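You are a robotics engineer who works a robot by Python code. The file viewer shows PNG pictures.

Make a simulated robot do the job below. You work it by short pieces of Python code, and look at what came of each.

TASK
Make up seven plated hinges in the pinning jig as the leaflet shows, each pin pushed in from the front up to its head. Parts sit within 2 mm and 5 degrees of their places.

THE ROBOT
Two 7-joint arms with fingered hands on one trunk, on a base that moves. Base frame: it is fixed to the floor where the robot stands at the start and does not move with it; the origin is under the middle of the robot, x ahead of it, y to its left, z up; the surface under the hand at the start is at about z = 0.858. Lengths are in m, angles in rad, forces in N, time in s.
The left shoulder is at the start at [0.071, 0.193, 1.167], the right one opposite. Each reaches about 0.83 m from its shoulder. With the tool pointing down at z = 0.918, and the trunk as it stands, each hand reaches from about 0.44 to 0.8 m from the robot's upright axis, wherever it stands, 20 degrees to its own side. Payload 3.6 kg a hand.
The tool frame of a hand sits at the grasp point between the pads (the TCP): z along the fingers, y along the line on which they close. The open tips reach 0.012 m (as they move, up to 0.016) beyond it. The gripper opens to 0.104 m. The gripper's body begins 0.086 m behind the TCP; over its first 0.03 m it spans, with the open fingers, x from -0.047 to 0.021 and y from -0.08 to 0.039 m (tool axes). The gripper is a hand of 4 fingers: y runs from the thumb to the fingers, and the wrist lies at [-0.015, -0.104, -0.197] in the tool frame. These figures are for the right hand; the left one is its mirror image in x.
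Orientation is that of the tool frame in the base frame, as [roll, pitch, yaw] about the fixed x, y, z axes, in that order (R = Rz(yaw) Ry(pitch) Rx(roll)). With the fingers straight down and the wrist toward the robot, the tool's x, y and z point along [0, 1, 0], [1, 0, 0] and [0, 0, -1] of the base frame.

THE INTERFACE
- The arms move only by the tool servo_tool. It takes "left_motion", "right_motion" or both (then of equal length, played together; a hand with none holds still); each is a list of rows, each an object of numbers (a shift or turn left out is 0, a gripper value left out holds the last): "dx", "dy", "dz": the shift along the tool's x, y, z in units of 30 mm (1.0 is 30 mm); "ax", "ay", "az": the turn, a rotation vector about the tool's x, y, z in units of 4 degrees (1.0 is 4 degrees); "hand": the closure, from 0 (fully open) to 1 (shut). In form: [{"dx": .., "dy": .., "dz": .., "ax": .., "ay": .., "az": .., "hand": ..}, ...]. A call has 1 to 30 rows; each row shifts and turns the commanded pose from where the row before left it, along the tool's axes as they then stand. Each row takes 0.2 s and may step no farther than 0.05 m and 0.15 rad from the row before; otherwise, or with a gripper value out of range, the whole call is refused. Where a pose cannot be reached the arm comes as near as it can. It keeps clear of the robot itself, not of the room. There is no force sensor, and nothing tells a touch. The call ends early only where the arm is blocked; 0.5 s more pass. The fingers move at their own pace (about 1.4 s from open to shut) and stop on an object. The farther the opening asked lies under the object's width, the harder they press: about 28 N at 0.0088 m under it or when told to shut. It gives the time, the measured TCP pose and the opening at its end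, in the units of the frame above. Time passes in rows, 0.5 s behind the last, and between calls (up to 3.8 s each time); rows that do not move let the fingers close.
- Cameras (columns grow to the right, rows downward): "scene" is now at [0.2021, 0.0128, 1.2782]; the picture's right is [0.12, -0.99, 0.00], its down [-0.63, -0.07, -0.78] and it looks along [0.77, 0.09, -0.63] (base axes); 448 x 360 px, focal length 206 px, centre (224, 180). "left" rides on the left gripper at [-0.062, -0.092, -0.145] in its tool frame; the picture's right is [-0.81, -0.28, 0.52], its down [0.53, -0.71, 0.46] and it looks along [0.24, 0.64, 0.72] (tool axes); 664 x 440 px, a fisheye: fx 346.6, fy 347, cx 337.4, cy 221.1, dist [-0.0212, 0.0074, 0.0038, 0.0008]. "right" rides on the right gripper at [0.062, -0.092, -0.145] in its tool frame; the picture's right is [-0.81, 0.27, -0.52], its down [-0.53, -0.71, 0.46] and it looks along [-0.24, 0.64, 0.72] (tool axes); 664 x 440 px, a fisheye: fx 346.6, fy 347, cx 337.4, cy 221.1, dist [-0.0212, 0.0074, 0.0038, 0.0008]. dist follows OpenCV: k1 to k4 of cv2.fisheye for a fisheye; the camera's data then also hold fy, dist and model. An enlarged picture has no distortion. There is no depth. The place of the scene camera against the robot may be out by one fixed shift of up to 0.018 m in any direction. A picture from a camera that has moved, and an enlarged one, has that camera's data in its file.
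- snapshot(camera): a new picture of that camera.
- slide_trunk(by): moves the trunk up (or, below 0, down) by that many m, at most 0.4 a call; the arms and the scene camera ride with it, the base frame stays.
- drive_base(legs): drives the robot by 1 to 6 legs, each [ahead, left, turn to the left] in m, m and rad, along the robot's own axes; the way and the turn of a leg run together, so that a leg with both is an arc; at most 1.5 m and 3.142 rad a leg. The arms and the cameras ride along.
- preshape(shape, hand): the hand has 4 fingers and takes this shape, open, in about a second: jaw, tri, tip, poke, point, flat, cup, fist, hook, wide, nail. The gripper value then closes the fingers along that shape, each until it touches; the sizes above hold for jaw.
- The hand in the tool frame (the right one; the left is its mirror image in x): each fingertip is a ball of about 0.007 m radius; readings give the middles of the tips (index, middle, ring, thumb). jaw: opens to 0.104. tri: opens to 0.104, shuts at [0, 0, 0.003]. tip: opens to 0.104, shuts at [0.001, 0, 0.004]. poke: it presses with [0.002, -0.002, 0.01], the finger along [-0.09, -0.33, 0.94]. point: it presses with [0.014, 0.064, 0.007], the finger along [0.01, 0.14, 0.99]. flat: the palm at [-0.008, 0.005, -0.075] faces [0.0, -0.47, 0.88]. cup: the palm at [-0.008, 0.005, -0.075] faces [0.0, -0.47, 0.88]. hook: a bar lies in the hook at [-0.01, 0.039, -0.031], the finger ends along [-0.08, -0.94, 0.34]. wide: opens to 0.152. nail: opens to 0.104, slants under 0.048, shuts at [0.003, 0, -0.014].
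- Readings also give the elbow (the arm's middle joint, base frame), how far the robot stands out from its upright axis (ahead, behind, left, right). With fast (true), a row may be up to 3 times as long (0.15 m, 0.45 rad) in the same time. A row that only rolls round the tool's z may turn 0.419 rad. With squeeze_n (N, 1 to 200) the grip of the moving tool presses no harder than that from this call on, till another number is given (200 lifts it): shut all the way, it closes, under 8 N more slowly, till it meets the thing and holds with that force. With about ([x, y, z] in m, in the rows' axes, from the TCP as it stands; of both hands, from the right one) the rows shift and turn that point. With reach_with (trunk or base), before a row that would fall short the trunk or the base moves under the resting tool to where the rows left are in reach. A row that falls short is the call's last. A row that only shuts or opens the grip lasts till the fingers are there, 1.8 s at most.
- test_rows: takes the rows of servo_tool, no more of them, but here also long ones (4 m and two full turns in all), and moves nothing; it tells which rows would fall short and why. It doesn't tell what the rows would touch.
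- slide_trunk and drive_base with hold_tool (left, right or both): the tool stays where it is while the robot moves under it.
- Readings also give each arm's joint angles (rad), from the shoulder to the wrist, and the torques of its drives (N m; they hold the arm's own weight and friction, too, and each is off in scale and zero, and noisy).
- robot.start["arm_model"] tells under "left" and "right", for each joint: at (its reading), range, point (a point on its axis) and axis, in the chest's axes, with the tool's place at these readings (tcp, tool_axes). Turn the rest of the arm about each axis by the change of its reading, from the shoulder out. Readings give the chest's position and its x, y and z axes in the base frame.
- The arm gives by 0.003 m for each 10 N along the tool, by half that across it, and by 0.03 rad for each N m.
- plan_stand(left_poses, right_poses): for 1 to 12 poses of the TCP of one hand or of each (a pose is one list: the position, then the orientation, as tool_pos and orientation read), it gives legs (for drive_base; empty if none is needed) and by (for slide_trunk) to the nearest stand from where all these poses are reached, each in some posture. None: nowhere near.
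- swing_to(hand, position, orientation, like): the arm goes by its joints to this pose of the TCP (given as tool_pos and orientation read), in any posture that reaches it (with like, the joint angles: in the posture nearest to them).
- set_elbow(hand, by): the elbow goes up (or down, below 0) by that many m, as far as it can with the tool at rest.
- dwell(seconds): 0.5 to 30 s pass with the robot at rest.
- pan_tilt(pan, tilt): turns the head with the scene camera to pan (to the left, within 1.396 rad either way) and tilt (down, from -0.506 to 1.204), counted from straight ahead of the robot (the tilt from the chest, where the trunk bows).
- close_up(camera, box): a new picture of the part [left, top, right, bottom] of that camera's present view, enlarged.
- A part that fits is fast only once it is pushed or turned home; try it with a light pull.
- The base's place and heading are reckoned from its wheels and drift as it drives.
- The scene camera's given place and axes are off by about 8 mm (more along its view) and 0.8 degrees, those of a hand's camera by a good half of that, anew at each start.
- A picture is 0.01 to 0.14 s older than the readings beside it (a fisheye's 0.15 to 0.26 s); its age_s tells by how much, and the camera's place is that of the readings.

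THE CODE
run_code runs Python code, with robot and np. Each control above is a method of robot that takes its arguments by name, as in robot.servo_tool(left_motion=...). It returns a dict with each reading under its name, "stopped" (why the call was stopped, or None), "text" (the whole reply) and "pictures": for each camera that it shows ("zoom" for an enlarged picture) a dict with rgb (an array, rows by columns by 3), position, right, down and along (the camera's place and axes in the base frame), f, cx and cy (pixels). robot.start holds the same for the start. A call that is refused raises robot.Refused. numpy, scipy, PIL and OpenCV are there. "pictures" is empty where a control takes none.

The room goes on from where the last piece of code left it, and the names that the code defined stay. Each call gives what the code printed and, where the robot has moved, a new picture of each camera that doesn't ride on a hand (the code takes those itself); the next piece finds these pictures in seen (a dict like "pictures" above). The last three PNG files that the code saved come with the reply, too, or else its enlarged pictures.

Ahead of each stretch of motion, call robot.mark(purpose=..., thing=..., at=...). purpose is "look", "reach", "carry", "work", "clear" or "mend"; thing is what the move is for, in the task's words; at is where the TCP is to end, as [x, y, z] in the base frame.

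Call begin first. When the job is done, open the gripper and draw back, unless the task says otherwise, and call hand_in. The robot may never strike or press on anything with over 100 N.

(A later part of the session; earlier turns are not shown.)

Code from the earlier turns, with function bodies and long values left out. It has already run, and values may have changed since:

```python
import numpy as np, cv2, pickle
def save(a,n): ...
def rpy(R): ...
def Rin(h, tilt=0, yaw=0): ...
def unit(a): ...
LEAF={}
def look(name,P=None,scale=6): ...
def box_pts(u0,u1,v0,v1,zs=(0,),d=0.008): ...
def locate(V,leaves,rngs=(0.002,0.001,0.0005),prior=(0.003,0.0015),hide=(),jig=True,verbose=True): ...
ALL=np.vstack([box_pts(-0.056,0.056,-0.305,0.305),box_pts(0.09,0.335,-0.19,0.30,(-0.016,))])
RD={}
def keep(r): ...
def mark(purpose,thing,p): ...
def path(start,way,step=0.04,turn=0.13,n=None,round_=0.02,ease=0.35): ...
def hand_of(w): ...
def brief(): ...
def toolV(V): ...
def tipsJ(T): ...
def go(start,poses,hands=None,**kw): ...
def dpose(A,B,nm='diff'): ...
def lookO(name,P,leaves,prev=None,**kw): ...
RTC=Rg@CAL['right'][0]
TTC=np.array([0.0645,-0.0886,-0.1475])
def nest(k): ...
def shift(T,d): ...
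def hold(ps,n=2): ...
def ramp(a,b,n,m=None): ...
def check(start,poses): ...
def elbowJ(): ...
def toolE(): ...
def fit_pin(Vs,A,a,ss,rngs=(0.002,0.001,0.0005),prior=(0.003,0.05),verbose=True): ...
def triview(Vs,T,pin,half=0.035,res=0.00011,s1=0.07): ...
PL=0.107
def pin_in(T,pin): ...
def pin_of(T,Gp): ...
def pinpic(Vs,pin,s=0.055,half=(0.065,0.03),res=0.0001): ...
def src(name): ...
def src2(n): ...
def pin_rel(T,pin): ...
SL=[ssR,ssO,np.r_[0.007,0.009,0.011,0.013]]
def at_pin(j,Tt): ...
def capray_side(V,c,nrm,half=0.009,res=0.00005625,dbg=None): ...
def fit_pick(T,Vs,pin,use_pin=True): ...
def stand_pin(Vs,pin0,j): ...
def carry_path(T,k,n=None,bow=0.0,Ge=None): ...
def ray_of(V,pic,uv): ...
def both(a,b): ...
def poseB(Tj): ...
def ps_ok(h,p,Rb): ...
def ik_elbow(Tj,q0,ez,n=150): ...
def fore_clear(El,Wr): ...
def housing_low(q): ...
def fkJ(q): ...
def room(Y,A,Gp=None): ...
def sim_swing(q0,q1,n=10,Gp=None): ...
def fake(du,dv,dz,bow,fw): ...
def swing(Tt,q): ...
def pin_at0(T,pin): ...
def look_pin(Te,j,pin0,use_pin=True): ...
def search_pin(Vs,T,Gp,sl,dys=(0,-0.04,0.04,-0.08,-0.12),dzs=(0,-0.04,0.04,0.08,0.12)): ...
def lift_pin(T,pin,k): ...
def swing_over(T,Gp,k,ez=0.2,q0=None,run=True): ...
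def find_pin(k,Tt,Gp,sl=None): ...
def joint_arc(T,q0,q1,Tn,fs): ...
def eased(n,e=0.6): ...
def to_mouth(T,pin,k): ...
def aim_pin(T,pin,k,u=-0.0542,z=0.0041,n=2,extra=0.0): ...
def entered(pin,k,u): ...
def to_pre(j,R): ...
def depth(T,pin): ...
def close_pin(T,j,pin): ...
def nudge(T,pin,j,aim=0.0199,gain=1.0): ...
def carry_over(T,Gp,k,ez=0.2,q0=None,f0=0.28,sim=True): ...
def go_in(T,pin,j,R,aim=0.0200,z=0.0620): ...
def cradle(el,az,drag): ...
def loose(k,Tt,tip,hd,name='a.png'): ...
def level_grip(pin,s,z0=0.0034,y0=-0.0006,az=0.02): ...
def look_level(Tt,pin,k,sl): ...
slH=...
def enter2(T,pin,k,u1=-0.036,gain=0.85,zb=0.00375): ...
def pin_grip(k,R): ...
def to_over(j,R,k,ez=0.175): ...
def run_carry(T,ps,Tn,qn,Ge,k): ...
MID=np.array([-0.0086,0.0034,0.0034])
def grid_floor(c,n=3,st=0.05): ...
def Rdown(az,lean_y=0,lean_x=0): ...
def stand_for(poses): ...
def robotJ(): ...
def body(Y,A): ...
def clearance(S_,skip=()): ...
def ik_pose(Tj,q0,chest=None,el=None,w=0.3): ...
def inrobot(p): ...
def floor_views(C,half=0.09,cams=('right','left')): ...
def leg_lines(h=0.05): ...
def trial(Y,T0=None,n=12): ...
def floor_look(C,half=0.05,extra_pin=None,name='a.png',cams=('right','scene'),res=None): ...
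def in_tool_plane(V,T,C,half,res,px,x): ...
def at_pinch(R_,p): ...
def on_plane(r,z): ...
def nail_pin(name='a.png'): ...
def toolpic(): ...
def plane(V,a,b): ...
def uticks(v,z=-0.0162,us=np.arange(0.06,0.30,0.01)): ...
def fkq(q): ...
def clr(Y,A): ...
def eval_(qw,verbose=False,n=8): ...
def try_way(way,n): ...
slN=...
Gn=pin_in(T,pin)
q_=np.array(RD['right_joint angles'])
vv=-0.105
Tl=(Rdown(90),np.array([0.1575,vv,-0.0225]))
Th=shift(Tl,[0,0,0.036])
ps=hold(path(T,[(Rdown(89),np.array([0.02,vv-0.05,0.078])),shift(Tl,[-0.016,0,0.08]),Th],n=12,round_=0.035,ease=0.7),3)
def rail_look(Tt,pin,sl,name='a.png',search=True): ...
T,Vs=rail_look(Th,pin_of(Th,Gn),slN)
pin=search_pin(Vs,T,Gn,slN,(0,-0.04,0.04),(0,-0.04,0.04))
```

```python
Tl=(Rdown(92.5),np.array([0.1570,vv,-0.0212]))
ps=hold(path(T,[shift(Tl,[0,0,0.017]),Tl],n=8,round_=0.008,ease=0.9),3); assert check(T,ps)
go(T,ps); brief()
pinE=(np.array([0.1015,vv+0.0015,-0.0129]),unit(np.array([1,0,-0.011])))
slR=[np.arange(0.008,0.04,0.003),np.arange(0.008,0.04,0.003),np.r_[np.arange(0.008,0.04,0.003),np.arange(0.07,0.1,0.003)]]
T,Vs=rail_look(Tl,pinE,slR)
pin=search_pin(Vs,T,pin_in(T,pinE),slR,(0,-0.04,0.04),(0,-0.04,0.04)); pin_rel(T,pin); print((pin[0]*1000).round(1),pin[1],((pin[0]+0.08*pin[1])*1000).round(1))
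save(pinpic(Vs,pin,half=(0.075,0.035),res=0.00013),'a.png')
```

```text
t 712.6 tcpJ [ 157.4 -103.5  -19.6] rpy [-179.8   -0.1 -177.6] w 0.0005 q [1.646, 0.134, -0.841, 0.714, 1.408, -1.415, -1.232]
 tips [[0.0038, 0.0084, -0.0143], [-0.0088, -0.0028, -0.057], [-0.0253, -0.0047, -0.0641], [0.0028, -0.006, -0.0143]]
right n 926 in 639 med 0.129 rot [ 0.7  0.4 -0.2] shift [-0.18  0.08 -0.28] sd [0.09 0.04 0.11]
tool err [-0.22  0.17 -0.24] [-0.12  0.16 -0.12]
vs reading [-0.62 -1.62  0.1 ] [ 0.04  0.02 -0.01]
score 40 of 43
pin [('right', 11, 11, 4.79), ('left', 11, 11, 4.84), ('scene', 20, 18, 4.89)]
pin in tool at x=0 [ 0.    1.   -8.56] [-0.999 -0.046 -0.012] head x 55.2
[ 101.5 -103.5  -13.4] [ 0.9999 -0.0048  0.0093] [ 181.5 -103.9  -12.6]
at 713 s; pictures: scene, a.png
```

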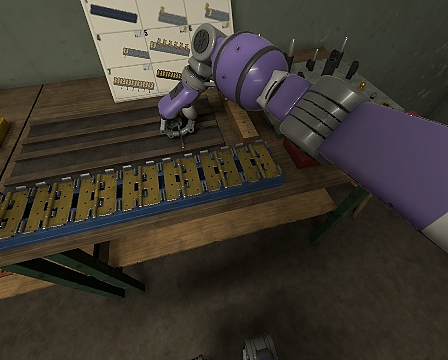

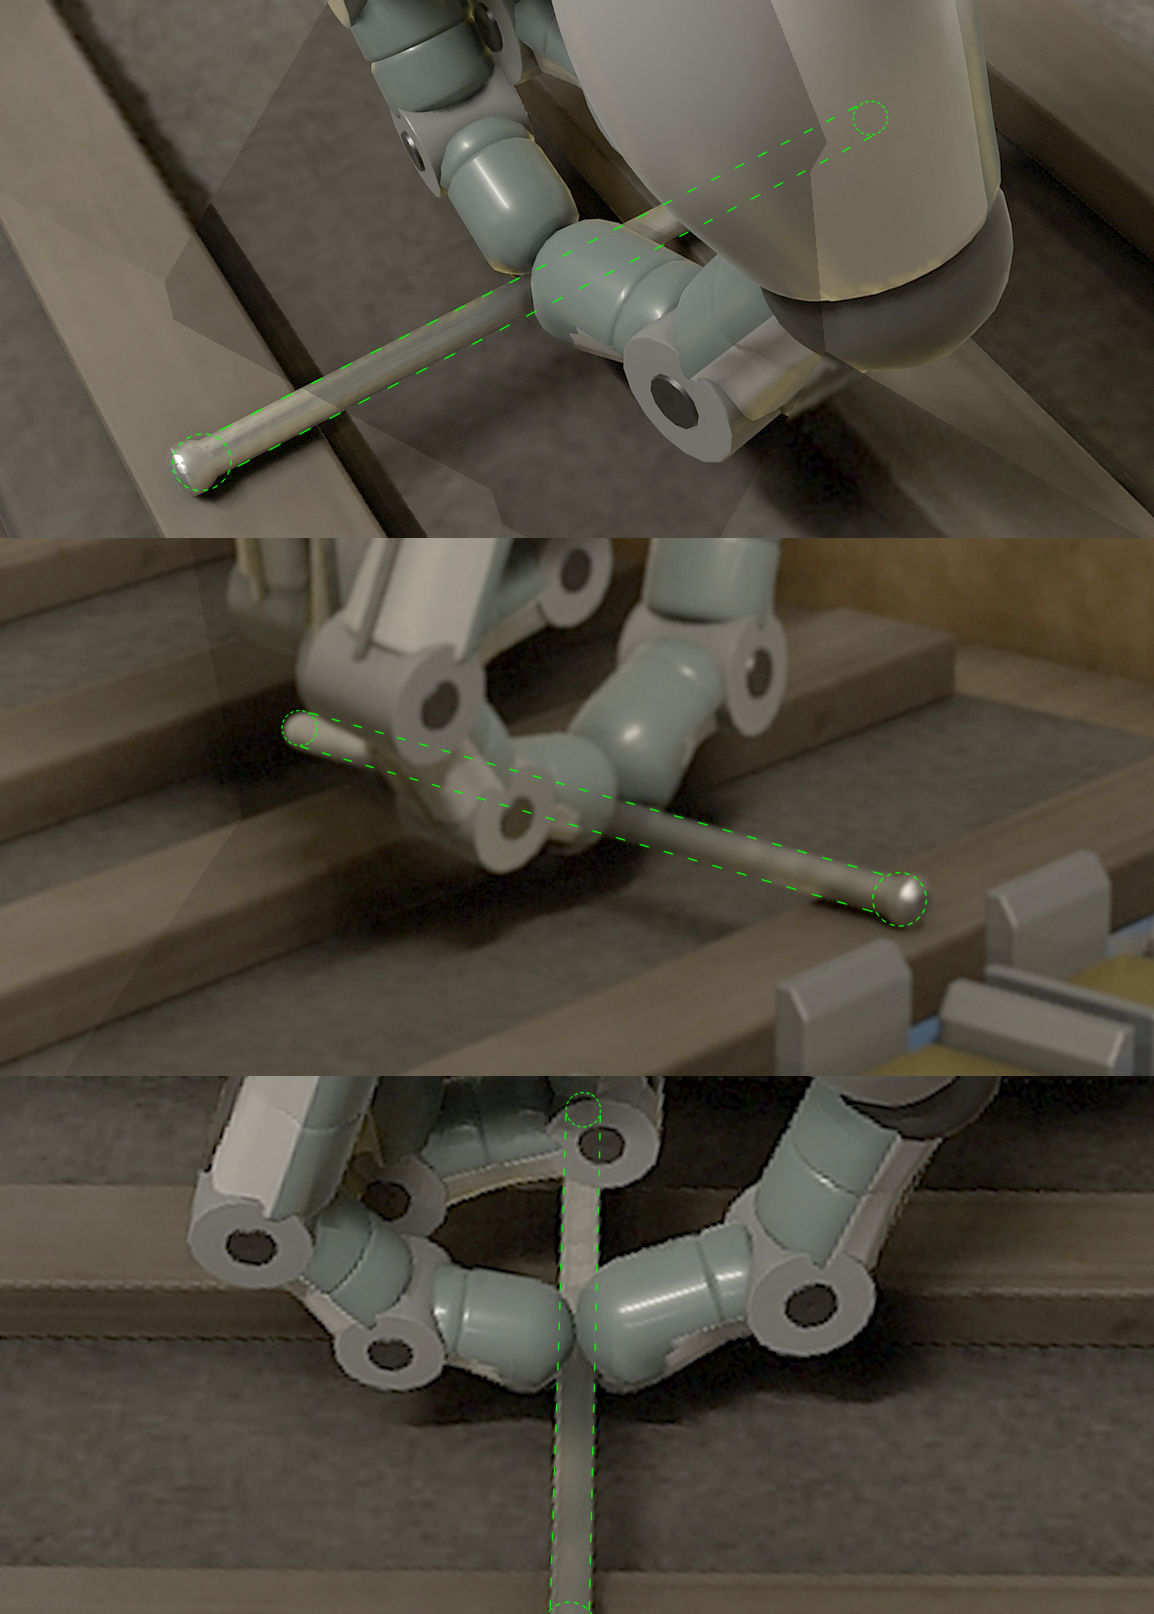

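```python
T1=shift(T,[0,0,-0.0008]); go(T,[T1]); go(T1,[T1],[hand_of(0.02)],squeeze_n=200)
Tg=level_grip(pinE,0.0365,z0=0.0043,y0=-0.0012,az=0.012); Th=shift(Tg,[0,0,0.03])
mark('reach','pin for hinge 7',Tg[1])
go(T1,path(T1,[shift(T1,[-0.002,0,0.02]),Th],n=4,round_=0.008,ease=0.7))
keep(robot.preshape(shape='tri',hand='right')); brief()
slR=[np.r_[np.arange(0.008,0.055,0.003)],np.arange(0.008,0.1,0.003),np.arange(0.008,0.1,0.003)]
T,Vs=rail_look(Th,pinE,slR)
pin=search_pin(Vs,T,pin_in(T,pinE),slR,(0,-0.04,0.04),(0,)); print((pin[0]*1000).round(1),pin[1],((pin[0]+0.08*pin[1])*1000).round(1))
save(pinpic(Vs,pin,half=(0.075,0.035),res=0.00013),'a.png')
```

```text
t 716.8 tcpJ [ 139.2 -103.4   23.1] rpy [-179.8    0.  -179.7] w 0.0952 q [1.635, 0.239, -0.862, 1.007, 1.429, -1.447, -1.002]
 tips [[0.0077, 0.0592, 0.003], [-0.0088, 0.0518, 0.0052], [-0.0247, -0.0067, -0.0554], [0.0008, -0.0574, 0.0021]]
right n 1415 in 1224 med 0.077 rot [ 1.   1.7 -0.7] shift [ 0.56 -0.34 -0.61] sd [0.08 0.03 0.06]
tool err [ 0.37 -0.24 -0.63] [-0.16  0.13  0.29]
vs reading [-0.88  0.55 -0.82] [ 0.06  0.1  -0.04]
score 62 of 78
pin [('right', 16, 16, 4.79), ('left', 29, 12, 4.54), ('scene', 31, 31, 4.89)]
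[ 101.5 -104.   -13.4] [ 0.9999 -0.003  -0.0101] [ 181.5 -104.2  -14.2]
at 731 s; pictures: scene, a.png
```

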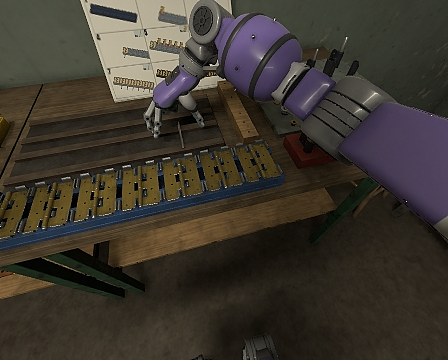

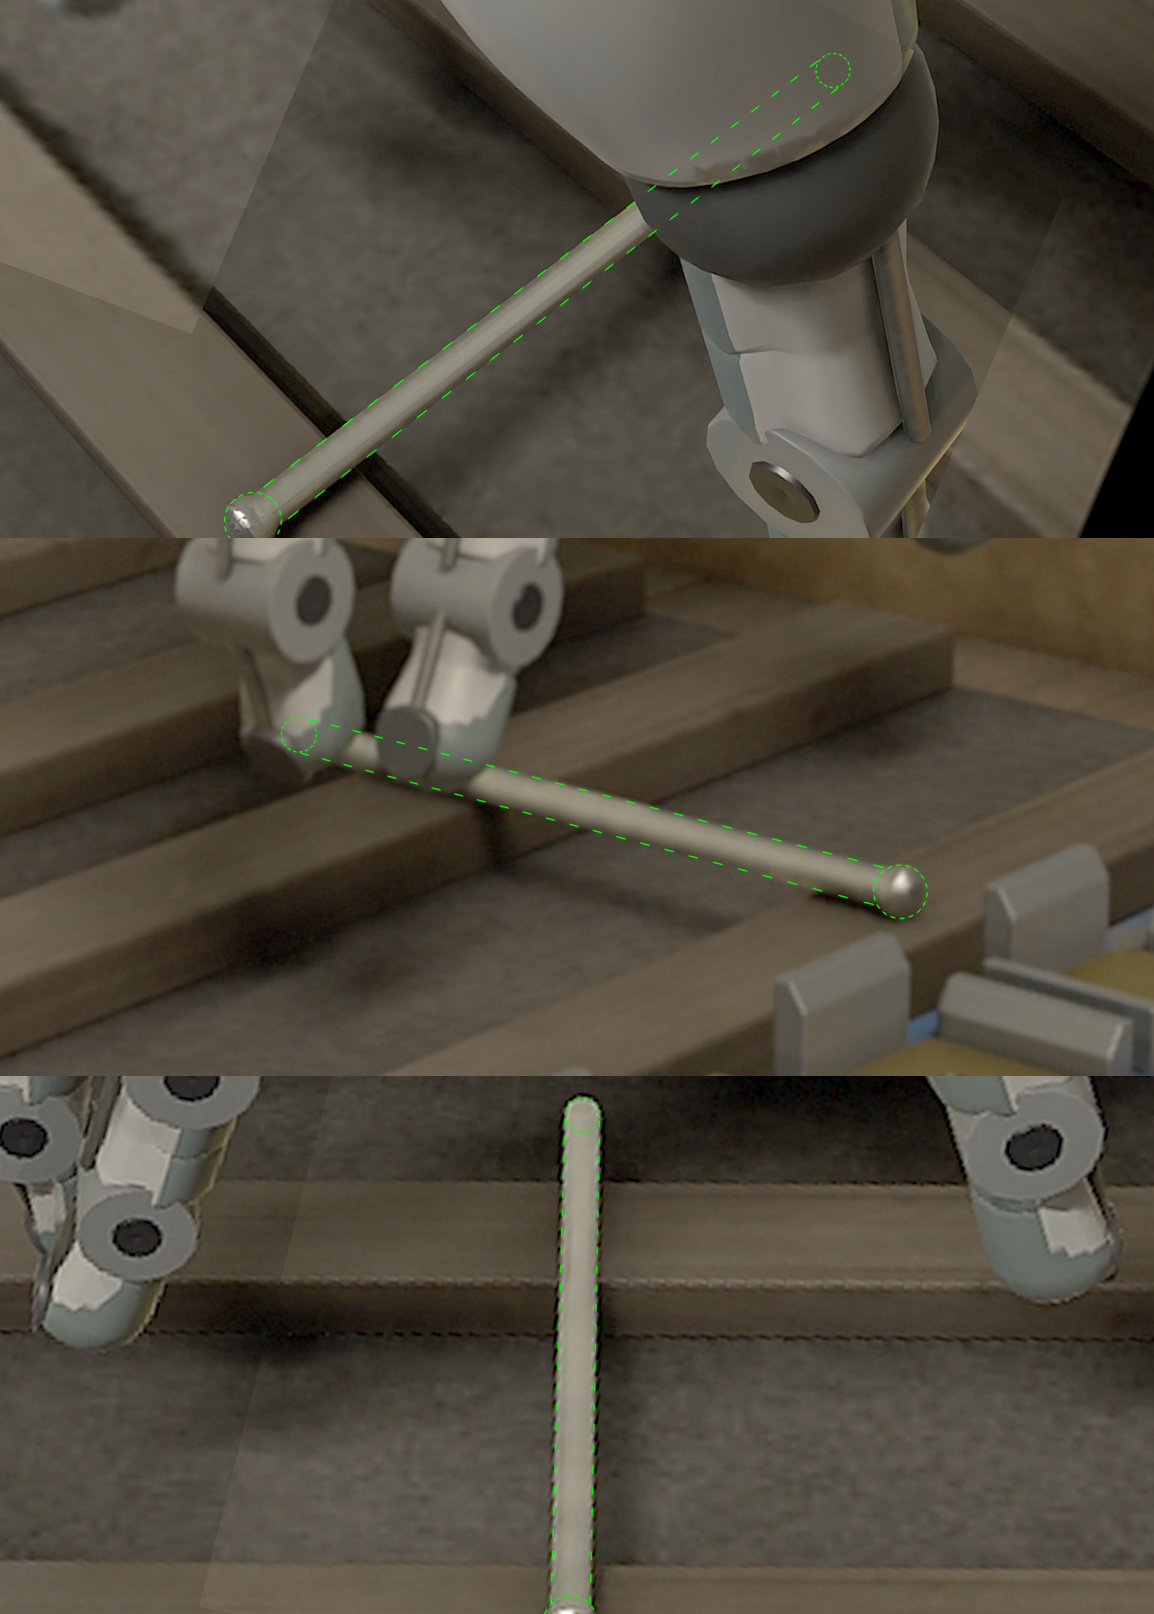

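```python
Tg=level_grip(pin,0.0365,z0=0.0042,y0=-0.0012,az=0.012); print((Tg[1]*1000).round(1),np.degrees(rpy(Tg[0])))
ps=hold(path(T,[Tg],n=7,ease=0.9),4); assert check(T,ps)
go(T,ps,ramp(0.104,0.019,len(ps),6),squeeze_n=200); brief()
slG=[np.arange(0.008,0.05,0.003),np.r_[np.arange(0.008,0.026,0.002),np.arange(0.082,0.1,0.003)],np.r_[np.arange(0.008,0.1,0.003)]]
T,Vs=rail_look(Tg,pin,slG); pin=fit_pin(Vs,*pin,slG,(0.002,0.001,0.0006),(0.002,0.05)); pin_rel(T,pin); print((pin[0]*1000).round(1),pin[1]); print((tipsJ(T)*1000).round(1))
save(triview(Vs,T,pin,0.03,0.0001,0.1),'a.png')
```

```text
[ 138.  -102.9   -9.5] [-179.9981    0.1115  179.8271]
t 736.0 tcpJ [ 139.6 -103.    -7.2] rpy [179.6   0.1 179.8] w 0.0159 q [1.585, 0.237, -0.862, 0.988, 1.414, -1.4, -1.042]
 tips [[0.0093, 0.0157, 0.0039], [-0.0093, 0.0161, 0.0034], [-0.0247, -0.0067, -0.0554], [-0.0004, -0.0172, 0.0025]]
right n 1087 in 917 med 0.088 rot [-1.3  0.8 -0. ] shift [ 0.01 -0.07  0.4 ] sd [0.08 0.03 0.07]
tool err [-0.11 -0.27  0.23] [ 0.35  0.02 -0.01]
vs reading [-1.69 -0.46 -0.18] [-0.08  0.05 -0.  ]
pin [('right', 14, 14, 4.74), ('left', 15, 14, 4.94), ('scene', 31, 31, 4.94)]
pin in tool at x=0 [ 0.   -0.92  4.45] [-1.    -0.001  0.012] head x 36.4
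[ 101.5 -103.9  -13.4] [ 0.9999 -0.0039 -0.0105]
[[ 128.6  -87.4  -13.1]
 [ 147.2  -87.1  -12.6]
 [ 162.5 -110.3   46.1]
 [ 138.2 -120.3  -11.9]]
at 736 s; pictures: scene, a.png
```

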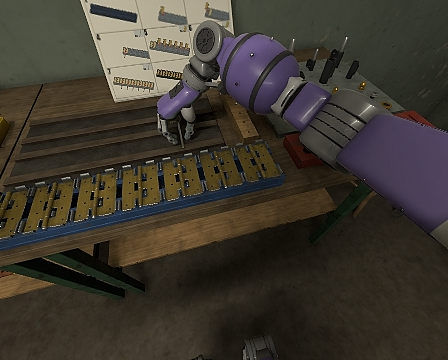

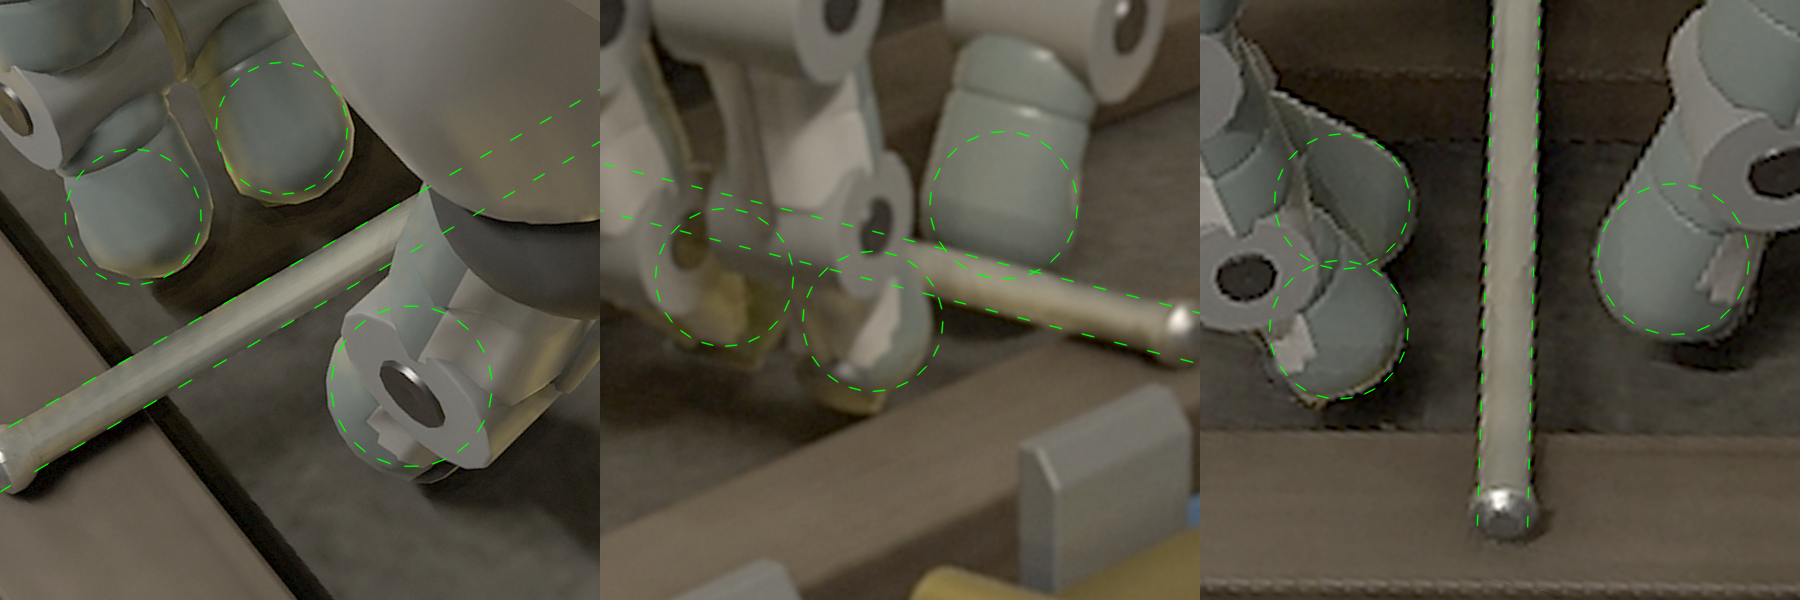

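```python
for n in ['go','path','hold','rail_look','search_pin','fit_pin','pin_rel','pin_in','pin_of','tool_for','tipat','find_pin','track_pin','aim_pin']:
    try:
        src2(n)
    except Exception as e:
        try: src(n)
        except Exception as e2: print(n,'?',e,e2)
```

```text
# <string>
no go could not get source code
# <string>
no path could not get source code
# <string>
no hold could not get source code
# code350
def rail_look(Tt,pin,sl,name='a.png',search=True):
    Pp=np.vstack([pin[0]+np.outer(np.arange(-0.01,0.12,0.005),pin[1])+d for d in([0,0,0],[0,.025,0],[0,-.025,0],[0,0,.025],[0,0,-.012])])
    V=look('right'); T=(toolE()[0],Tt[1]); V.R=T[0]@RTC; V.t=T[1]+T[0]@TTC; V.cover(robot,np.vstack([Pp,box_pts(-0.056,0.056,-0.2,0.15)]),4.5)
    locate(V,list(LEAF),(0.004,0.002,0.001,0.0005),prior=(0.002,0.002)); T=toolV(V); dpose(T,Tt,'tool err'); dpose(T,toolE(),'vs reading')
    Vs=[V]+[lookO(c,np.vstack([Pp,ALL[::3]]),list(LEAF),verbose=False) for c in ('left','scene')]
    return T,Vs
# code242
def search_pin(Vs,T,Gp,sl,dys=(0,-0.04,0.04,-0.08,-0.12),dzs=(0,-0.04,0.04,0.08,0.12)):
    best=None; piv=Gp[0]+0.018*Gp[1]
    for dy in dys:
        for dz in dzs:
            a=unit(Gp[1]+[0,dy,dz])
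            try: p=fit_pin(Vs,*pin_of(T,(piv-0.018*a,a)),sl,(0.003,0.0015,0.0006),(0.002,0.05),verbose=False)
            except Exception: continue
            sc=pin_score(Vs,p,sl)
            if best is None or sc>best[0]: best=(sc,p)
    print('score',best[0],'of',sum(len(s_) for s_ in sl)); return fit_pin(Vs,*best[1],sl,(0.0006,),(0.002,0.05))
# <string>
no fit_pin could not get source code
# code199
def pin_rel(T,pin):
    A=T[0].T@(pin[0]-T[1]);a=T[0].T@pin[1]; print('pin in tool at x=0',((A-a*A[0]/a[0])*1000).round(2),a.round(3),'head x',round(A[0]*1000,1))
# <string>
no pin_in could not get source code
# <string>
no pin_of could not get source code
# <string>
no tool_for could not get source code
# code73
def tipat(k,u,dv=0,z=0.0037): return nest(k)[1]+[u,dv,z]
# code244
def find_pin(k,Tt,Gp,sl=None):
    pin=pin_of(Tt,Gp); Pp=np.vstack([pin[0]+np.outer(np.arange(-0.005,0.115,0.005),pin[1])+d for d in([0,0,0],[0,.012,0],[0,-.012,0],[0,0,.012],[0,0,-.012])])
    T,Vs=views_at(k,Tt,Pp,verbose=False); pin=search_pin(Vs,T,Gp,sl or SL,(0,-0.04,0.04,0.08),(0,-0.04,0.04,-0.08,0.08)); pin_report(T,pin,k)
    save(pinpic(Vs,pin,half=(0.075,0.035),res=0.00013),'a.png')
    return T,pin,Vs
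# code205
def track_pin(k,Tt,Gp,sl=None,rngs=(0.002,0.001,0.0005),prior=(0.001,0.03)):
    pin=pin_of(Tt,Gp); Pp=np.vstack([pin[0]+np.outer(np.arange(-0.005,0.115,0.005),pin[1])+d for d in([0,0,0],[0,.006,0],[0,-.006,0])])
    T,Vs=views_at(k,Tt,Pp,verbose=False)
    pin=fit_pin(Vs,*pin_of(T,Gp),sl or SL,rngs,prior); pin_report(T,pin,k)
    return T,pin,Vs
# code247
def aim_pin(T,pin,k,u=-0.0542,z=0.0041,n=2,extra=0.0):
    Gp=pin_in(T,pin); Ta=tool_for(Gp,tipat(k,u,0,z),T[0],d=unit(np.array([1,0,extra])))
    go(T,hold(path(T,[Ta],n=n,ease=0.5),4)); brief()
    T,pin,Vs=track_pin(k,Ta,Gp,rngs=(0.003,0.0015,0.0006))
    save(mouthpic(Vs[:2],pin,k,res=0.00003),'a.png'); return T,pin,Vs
at 736 s; pictures: none, as the robot has not moved
```

```python
for n in ['go','path','hold','fit_pin','pin_in','pin_of','tool_for','mark','keep','check','brief','toolE','Rin']:
    try: src(n)
    except Exception as e2: print(n,'?',e2)
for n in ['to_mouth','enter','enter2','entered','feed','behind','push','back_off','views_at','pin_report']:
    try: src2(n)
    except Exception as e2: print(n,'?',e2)
print(SL,slG,slH)
```

```text
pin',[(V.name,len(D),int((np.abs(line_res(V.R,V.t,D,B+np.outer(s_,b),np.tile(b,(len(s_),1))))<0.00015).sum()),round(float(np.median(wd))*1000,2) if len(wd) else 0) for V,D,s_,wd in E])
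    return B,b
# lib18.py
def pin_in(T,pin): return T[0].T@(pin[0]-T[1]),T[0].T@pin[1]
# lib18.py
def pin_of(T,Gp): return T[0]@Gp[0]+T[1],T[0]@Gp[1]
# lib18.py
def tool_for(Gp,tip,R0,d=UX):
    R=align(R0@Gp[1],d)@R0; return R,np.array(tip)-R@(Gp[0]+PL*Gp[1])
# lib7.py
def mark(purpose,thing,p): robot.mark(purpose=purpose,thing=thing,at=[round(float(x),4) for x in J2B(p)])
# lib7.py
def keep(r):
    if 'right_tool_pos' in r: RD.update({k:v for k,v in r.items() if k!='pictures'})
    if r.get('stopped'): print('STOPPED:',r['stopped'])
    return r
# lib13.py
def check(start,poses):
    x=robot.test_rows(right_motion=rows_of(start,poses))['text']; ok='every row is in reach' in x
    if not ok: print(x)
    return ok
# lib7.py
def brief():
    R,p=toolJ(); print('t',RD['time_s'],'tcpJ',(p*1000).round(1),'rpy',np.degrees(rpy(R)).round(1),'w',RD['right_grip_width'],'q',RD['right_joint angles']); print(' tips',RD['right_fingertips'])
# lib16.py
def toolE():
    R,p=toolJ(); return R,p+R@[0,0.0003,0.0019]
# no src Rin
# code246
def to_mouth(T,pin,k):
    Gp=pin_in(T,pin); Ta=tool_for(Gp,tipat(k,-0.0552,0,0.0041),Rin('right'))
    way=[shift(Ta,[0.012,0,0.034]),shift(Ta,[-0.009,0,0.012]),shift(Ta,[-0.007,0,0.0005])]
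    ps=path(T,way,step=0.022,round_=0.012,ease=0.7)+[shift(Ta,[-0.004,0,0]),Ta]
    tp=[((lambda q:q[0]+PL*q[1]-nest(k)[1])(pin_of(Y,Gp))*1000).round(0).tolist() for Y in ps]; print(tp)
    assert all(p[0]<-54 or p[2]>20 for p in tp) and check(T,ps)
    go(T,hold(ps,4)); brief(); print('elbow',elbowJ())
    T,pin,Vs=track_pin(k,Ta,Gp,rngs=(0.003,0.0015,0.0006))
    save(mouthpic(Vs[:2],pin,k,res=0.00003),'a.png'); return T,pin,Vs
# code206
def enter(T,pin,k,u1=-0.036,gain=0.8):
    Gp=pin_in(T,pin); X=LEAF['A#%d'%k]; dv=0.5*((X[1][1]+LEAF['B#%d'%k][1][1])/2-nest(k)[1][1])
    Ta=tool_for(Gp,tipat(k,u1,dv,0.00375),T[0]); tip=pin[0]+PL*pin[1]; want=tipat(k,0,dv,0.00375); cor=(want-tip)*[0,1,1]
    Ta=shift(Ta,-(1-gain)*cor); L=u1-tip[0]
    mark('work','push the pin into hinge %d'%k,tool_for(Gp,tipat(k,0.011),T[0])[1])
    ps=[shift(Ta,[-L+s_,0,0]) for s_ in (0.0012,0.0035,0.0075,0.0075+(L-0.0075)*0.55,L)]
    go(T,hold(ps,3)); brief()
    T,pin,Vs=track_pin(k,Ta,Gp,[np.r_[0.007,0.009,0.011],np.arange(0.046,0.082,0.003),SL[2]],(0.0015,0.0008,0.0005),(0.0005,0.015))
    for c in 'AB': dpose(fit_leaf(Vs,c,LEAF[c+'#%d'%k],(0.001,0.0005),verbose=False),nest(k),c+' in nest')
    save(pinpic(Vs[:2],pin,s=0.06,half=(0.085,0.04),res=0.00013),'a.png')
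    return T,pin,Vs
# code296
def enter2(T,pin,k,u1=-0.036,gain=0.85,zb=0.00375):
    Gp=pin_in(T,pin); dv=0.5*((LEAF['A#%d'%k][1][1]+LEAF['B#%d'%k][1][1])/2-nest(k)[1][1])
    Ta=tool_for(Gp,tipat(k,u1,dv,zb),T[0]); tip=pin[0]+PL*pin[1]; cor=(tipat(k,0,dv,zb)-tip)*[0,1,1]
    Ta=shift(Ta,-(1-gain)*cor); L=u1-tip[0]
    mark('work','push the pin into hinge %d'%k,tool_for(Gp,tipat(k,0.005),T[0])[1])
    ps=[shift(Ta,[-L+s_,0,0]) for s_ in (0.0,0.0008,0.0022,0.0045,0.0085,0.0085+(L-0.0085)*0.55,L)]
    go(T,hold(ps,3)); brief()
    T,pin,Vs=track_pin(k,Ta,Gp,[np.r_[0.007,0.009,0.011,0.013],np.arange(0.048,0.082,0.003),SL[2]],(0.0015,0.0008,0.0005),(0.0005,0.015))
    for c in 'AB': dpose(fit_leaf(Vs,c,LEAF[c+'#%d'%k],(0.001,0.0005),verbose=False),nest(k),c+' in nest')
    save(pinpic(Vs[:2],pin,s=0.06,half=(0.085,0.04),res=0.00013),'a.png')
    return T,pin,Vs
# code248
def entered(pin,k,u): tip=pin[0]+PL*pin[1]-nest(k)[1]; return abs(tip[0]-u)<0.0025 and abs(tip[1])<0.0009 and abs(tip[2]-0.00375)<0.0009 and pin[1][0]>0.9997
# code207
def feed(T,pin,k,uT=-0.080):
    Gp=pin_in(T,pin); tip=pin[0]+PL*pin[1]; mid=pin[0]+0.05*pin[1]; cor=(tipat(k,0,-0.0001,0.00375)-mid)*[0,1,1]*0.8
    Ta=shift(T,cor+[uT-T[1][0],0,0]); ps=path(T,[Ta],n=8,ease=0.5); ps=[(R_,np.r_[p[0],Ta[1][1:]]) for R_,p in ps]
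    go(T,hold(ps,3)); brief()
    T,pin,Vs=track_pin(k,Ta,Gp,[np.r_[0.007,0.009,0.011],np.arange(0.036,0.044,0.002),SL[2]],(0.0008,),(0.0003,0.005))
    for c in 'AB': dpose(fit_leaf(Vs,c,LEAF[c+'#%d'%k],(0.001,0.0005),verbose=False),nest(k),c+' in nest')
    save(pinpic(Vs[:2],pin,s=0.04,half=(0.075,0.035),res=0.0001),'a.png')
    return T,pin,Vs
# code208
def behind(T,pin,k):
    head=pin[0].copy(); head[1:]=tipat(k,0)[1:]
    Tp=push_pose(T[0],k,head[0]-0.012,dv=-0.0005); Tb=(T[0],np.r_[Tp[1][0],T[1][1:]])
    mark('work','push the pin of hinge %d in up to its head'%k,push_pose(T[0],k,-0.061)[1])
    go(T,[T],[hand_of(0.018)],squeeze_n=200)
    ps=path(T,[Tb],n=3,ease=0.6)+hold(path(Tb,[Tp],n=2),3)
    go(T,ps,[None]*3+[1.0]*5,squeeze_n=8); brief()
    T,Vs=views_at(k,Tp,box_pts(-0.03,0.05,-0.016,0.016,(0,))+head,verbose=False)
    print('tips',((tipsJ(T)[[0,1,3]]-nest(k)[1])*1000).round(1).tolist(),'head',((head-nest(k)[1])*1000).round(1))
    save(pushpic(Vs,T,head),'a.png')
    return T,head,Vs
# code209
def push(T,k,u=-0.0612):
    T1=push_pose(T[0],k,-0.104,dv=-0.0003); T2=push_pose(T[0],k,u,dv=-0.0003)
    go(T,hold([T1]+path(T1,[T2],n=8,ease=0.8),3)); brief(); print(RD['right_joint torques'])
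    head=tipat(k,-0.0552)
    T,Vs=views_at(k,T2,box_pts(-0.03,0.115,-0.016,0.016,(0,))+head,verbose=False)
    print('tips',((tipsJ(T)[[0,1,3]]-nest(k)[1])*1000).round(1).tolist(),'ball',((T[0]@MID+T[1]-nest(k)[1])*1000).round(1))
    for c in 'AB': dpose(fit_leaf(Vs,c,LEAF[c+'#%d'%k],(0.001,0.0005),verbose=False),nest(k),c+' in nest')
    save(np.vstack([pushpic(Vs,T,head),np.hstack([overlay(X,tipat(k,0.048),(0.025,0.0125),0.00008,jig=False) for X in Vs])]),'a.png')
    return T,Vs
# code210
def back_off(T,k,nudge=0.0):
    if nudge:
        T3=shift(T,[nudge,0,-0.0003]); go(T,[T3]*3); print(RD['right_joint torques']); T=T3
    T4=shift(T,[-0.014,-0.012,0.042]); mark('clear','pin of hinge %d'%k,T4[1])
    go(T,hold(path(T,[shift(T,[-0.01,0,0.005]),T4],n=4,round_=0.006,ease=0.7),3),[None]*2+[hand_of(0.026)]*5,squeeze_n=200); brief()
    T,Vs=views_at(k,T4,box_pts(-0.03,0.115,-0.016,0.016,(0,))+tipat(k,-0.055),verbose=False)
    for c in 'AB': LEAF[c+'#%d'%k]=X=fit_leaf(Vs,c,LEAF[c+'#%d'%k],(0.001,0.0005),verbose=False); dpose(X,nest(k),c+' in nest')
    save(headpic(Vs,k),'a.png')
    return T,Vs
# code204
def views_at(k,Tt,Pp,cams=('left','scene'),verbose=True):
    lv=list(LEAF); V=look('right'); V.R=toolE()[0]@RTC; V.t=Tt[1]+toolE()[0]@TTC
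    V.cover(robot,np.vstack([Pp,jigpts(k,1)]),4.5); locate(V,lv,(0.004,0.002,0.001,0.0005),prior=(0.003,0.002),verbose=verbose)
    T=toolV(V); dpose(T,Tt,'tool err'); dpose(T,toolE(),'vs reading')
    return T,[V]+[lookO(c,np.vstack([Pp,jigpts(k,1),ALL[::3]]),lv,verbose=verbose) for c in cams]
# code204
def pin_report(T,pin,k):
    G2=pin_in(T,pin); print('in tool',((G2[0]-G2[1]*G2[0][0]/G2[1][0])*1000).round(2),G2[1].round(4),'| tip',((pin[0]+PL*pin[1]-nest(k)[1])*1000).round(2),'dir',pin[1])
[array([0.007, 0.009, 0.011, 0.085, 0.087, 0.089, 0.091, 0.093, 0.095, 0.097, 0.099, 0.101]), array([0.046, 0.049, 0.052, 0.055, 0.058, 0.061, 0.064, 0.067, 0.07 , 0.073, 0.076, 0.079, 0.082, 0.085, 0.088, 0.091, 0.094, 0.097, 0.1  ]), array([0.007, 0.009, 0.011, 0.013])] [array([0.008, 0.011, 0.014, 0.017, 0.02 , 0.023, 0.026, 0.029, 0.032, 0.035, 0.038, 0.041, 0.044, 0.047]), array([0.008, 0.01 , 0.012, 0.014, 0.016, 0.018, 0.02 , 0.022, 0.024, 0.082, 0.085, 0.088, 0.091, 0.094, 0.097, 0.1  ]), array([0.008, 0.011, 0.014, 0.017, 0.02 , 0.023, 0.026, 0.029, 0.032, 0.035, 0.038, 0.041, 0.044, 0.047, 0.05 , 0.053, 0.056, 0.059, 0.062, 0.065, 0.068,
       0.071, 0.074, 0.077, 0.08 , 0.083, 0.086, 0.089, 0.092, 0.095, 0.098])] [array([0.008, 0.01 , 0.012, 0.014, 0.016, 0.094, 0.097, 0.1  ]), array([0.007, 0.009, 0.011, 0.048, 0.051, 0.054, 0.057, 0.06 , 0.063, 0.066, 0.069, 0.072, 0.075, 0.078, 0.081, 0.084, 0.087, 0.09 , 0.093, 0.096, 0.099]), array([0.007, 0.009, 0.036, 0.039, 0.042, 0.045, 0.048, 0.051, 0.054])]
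at 736 s; pictures: none, as the robot has not moved
```

```python
for n in ['go','path','hold']:
    try: src(n)
    except Exception as e2: print(n,'?',e2)
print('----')
```

```text
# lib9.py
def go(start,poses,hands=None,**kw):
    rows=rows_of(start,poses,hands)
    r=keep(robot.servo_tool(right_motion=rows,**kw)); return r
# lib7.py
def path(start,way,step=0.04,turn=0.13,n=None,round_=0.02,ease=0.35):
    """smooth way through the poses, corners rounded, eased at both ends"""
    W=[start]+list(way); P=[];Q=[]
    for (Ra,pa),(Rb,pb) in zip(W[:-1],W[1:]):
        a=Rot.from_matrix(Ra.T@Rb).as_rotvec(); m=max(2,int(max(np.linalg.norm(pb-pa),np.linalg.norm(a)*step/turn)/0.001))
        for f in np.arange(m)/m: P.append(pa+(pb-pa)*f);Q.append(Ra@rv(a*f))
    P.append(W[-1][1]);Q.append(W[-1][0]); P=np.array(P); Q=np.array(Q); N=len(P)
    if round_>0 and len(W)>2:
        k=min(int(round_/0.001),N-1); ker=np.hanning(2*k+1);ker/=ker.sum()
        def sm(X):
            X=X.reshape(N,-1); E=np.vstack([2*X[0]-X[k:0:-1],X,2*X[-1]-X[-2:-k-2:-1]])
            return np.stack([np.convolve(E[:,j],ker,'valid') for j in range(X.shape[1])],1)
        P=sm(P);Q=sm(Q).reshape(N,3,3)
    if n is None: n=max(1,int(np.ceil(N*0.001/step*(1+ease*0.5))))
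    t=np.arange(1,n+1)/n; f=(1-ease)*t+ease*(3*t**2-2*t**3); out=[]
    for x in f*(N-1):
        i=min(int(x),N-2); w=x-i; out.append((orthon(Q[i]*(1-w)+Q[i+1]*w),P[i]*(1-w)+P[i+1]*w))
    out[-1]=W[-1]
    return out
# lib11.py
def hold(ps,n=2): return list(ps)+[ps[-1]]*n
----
at 736 s; pictures: none, as the robot has not moved
```

```python
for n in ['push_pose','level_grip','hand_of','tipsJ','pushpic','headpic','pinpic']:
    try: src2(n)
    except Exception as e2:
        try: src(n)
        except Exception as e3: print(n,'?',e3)
print(Rin('right')); print(MID,PL); brief(); print(T,pin); pin_rel(T,pin)
```

```text
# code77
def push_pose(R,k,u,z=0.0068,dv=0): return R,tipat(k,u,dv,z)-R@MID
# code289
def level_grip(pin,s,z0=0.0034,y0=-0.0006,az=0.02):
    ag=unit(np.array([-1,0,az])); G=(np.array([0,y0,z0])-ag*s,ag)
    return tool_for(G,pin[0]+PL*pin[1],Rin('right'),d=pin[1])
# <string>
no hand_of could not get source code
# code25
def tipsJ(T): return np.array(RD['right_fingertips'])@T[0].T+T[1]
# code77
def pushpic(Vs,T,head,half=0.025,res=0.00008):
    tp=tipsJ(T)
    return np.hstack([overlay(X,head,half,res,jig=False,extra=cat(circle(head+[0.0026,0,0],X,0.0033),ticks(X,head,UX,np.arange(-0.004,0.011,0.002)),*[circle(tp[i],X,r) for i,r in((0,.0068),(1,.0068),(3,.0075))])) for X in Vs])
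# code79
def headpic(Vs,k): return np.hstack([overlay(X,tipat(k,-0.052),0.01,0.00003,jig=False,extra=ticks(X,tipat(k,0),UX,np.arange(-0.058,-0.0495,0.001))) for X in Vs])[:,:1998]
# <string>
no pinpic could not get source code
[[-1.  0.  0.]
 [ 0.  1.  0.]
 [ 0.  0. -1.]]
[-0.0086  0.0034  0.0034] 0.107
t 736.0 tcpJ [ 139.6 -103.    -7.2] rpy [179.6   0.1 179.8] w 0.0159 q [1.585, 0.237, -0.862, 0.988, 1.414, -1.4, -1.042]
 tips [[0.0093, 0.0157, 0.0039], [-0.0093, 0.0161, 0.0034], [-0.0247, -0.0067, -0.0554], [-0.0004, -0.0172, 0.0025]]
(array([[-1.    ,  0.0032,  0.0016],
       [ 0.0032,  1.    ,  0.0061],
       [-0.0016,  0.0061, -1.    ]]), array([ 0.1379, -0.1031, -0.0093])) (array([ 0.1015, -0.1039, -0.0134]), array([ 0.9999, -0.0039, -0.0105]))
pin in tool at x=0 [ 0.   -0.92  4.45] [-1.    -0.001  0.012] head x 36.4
at 736 s; pictures: none, as the robot has not moved
```

```python
mark('reach','last pin on the rails',T[1])
go(T,[T]*4,[1.0,None,None,None],squeeze_n=7.5); brief()
Gp=pin_in(T,pin)
T,Vs=rail_look(T,pin,slG)
pin=search_pin(Vs,T,Gp,slG,(0,-0.04,0.04,-0.08,0.08),(0,-0.03,0.03)); pin_rel(T,pin); print(pin)
save(pinpic(Vs,pin,half=(0.075,0.035),res=0.00013),'a.png')
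```

```text
t 737.7 tcpJ [ 139.6 -103.1   -7.3] rpy [179.6   0.1 179.8] w 0.0011 q [1.585, 0.237, -0.862, 0.988, 1.414, -1.4, -1.042]
 tips [[0.0086, 0.007, 0.0039], [-0.0084, 0.0063, 0.0043], [-0.0254, -0.0069, -0.0611], [-0.0004, -0.0092, 0.0032]]
right n 1065 in 912 med 0.088 rot [-1.2  1.1 -0.4] shift [0.16 0.08 0.09] sd [0.08 0.03 0.07]
tool err [ 0.03 -0.13 -0.1 ] [ 0.    0.02 -0.02]
vs reading [-1.69 -0.49 -0.18] [-0.07  0.07 -0.02]
score 53 of 61
pin [('right', 11, 7, 4.79), ('left', 16, 16, 4.87), ('scene', 30, 25, 4.94)]
pin in tool at x=0 [ 0.   -0.96  3.54] [-1.    -0.019  0.025] head x 36.4
(array([ 0.1015, -0.1034, -0.0121]), array([ 0.9995, -0.022 , -0.0236]))
at 738 s; pictures: scene, a.png
```

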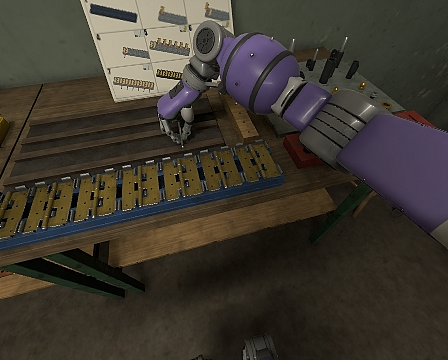

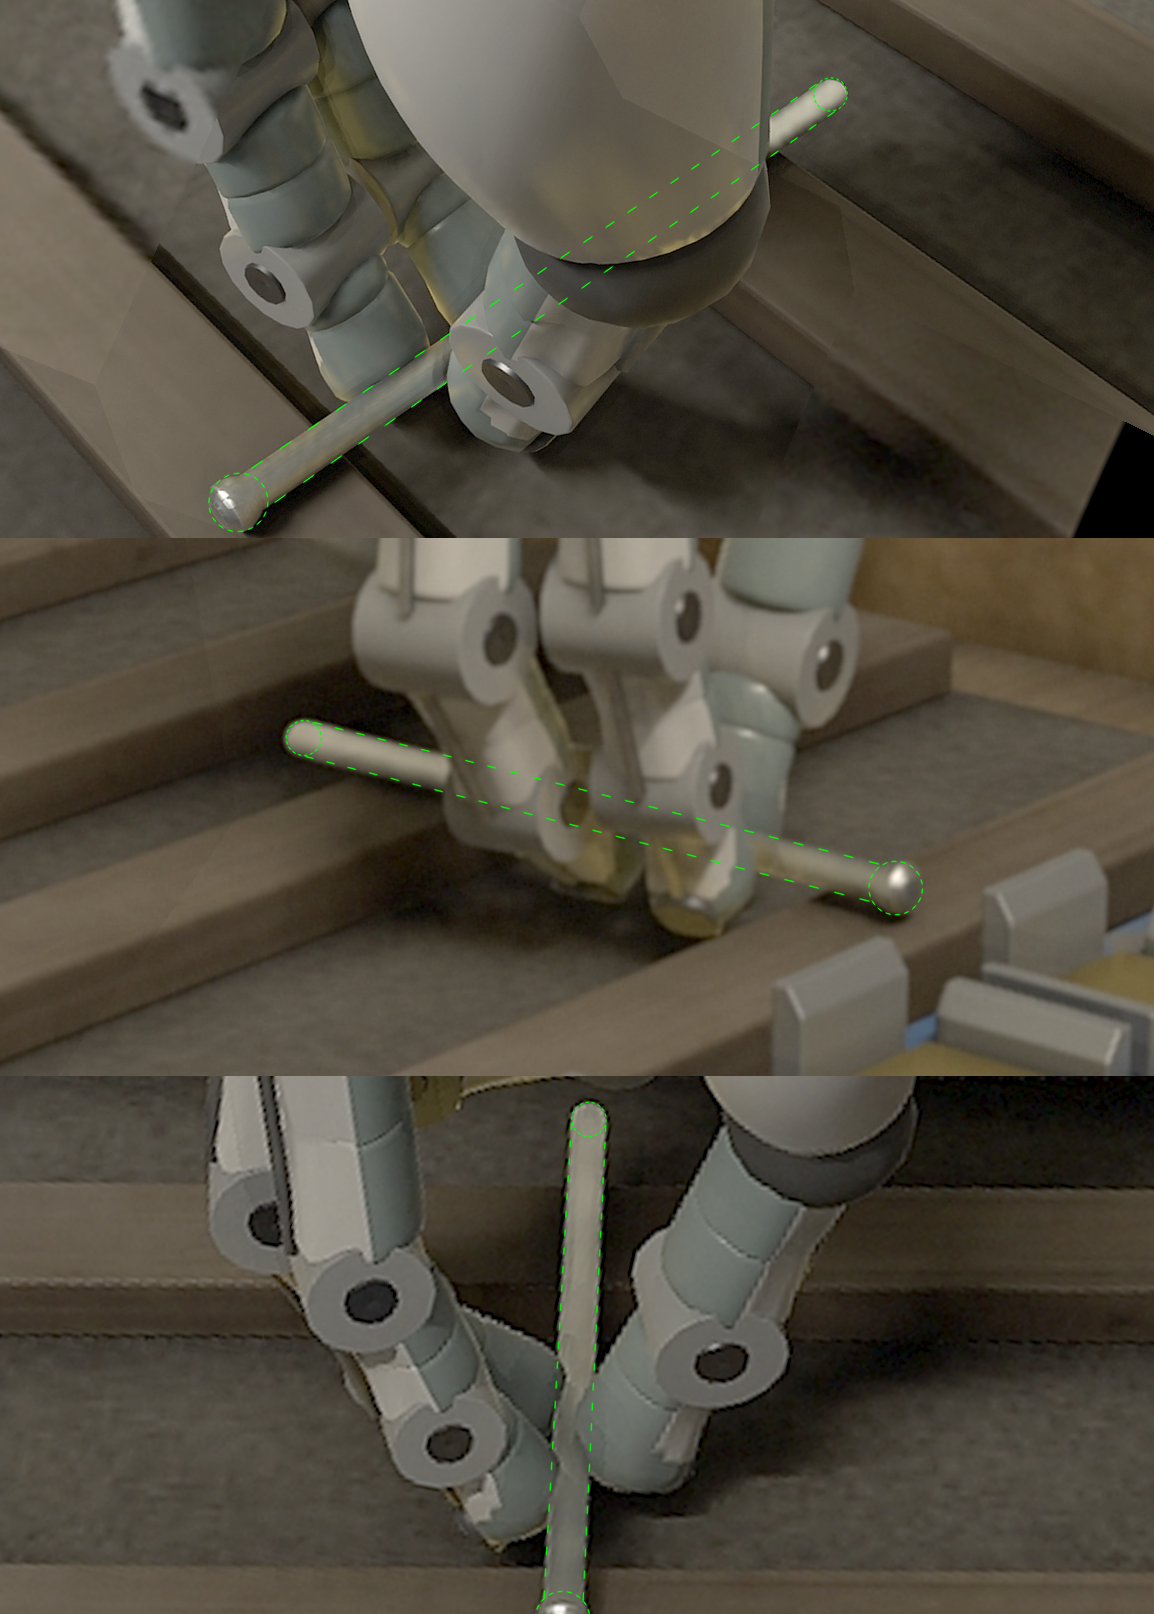

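```python
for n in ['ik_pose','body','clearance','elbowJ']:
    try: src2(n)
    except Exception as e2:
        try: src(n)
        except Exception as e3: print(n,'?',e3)
print(nest(7)[1])
```

```text
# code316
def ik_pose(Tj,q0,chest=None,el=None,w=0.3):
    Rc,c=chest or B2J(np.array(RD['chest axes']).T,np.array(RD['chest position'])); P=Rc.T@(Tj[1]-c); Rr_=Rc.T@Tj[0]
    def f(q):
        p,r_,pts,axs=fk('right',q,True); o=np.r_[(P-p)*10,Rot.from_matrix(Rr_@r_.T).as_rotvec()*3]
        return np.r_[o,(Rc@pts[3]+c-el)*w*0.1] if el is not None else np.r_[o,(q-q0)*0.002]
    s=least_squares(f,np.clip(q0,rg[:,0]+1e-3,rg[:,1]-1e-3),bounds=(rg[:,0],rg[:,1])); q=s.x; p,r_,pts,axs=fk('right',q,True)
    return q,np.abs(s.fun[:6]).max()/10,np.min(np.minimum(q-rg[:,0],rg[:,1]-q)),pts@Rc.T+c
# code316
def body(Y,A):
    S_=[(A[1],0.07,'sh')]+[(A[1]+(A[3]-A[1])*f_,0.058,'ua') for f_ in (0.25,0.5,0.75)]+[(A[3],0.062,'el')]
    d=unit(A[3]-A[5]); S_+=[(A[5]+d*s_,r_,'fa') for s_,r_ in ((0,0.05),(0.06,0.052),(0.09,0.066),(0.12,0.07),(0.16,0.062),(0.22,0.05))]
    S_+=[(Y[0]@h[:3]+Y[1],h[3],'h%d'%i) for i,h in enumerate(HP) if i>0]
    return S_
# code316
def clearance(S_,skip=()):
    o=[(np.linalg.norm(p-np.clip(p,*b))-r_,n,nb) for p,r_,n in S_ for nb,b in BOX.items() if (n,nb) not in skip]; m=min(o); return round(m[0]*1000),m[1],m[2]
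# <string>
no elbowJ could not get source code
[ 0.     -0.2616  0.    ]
at 738 s; pictures: none, as the robot has not moved
```

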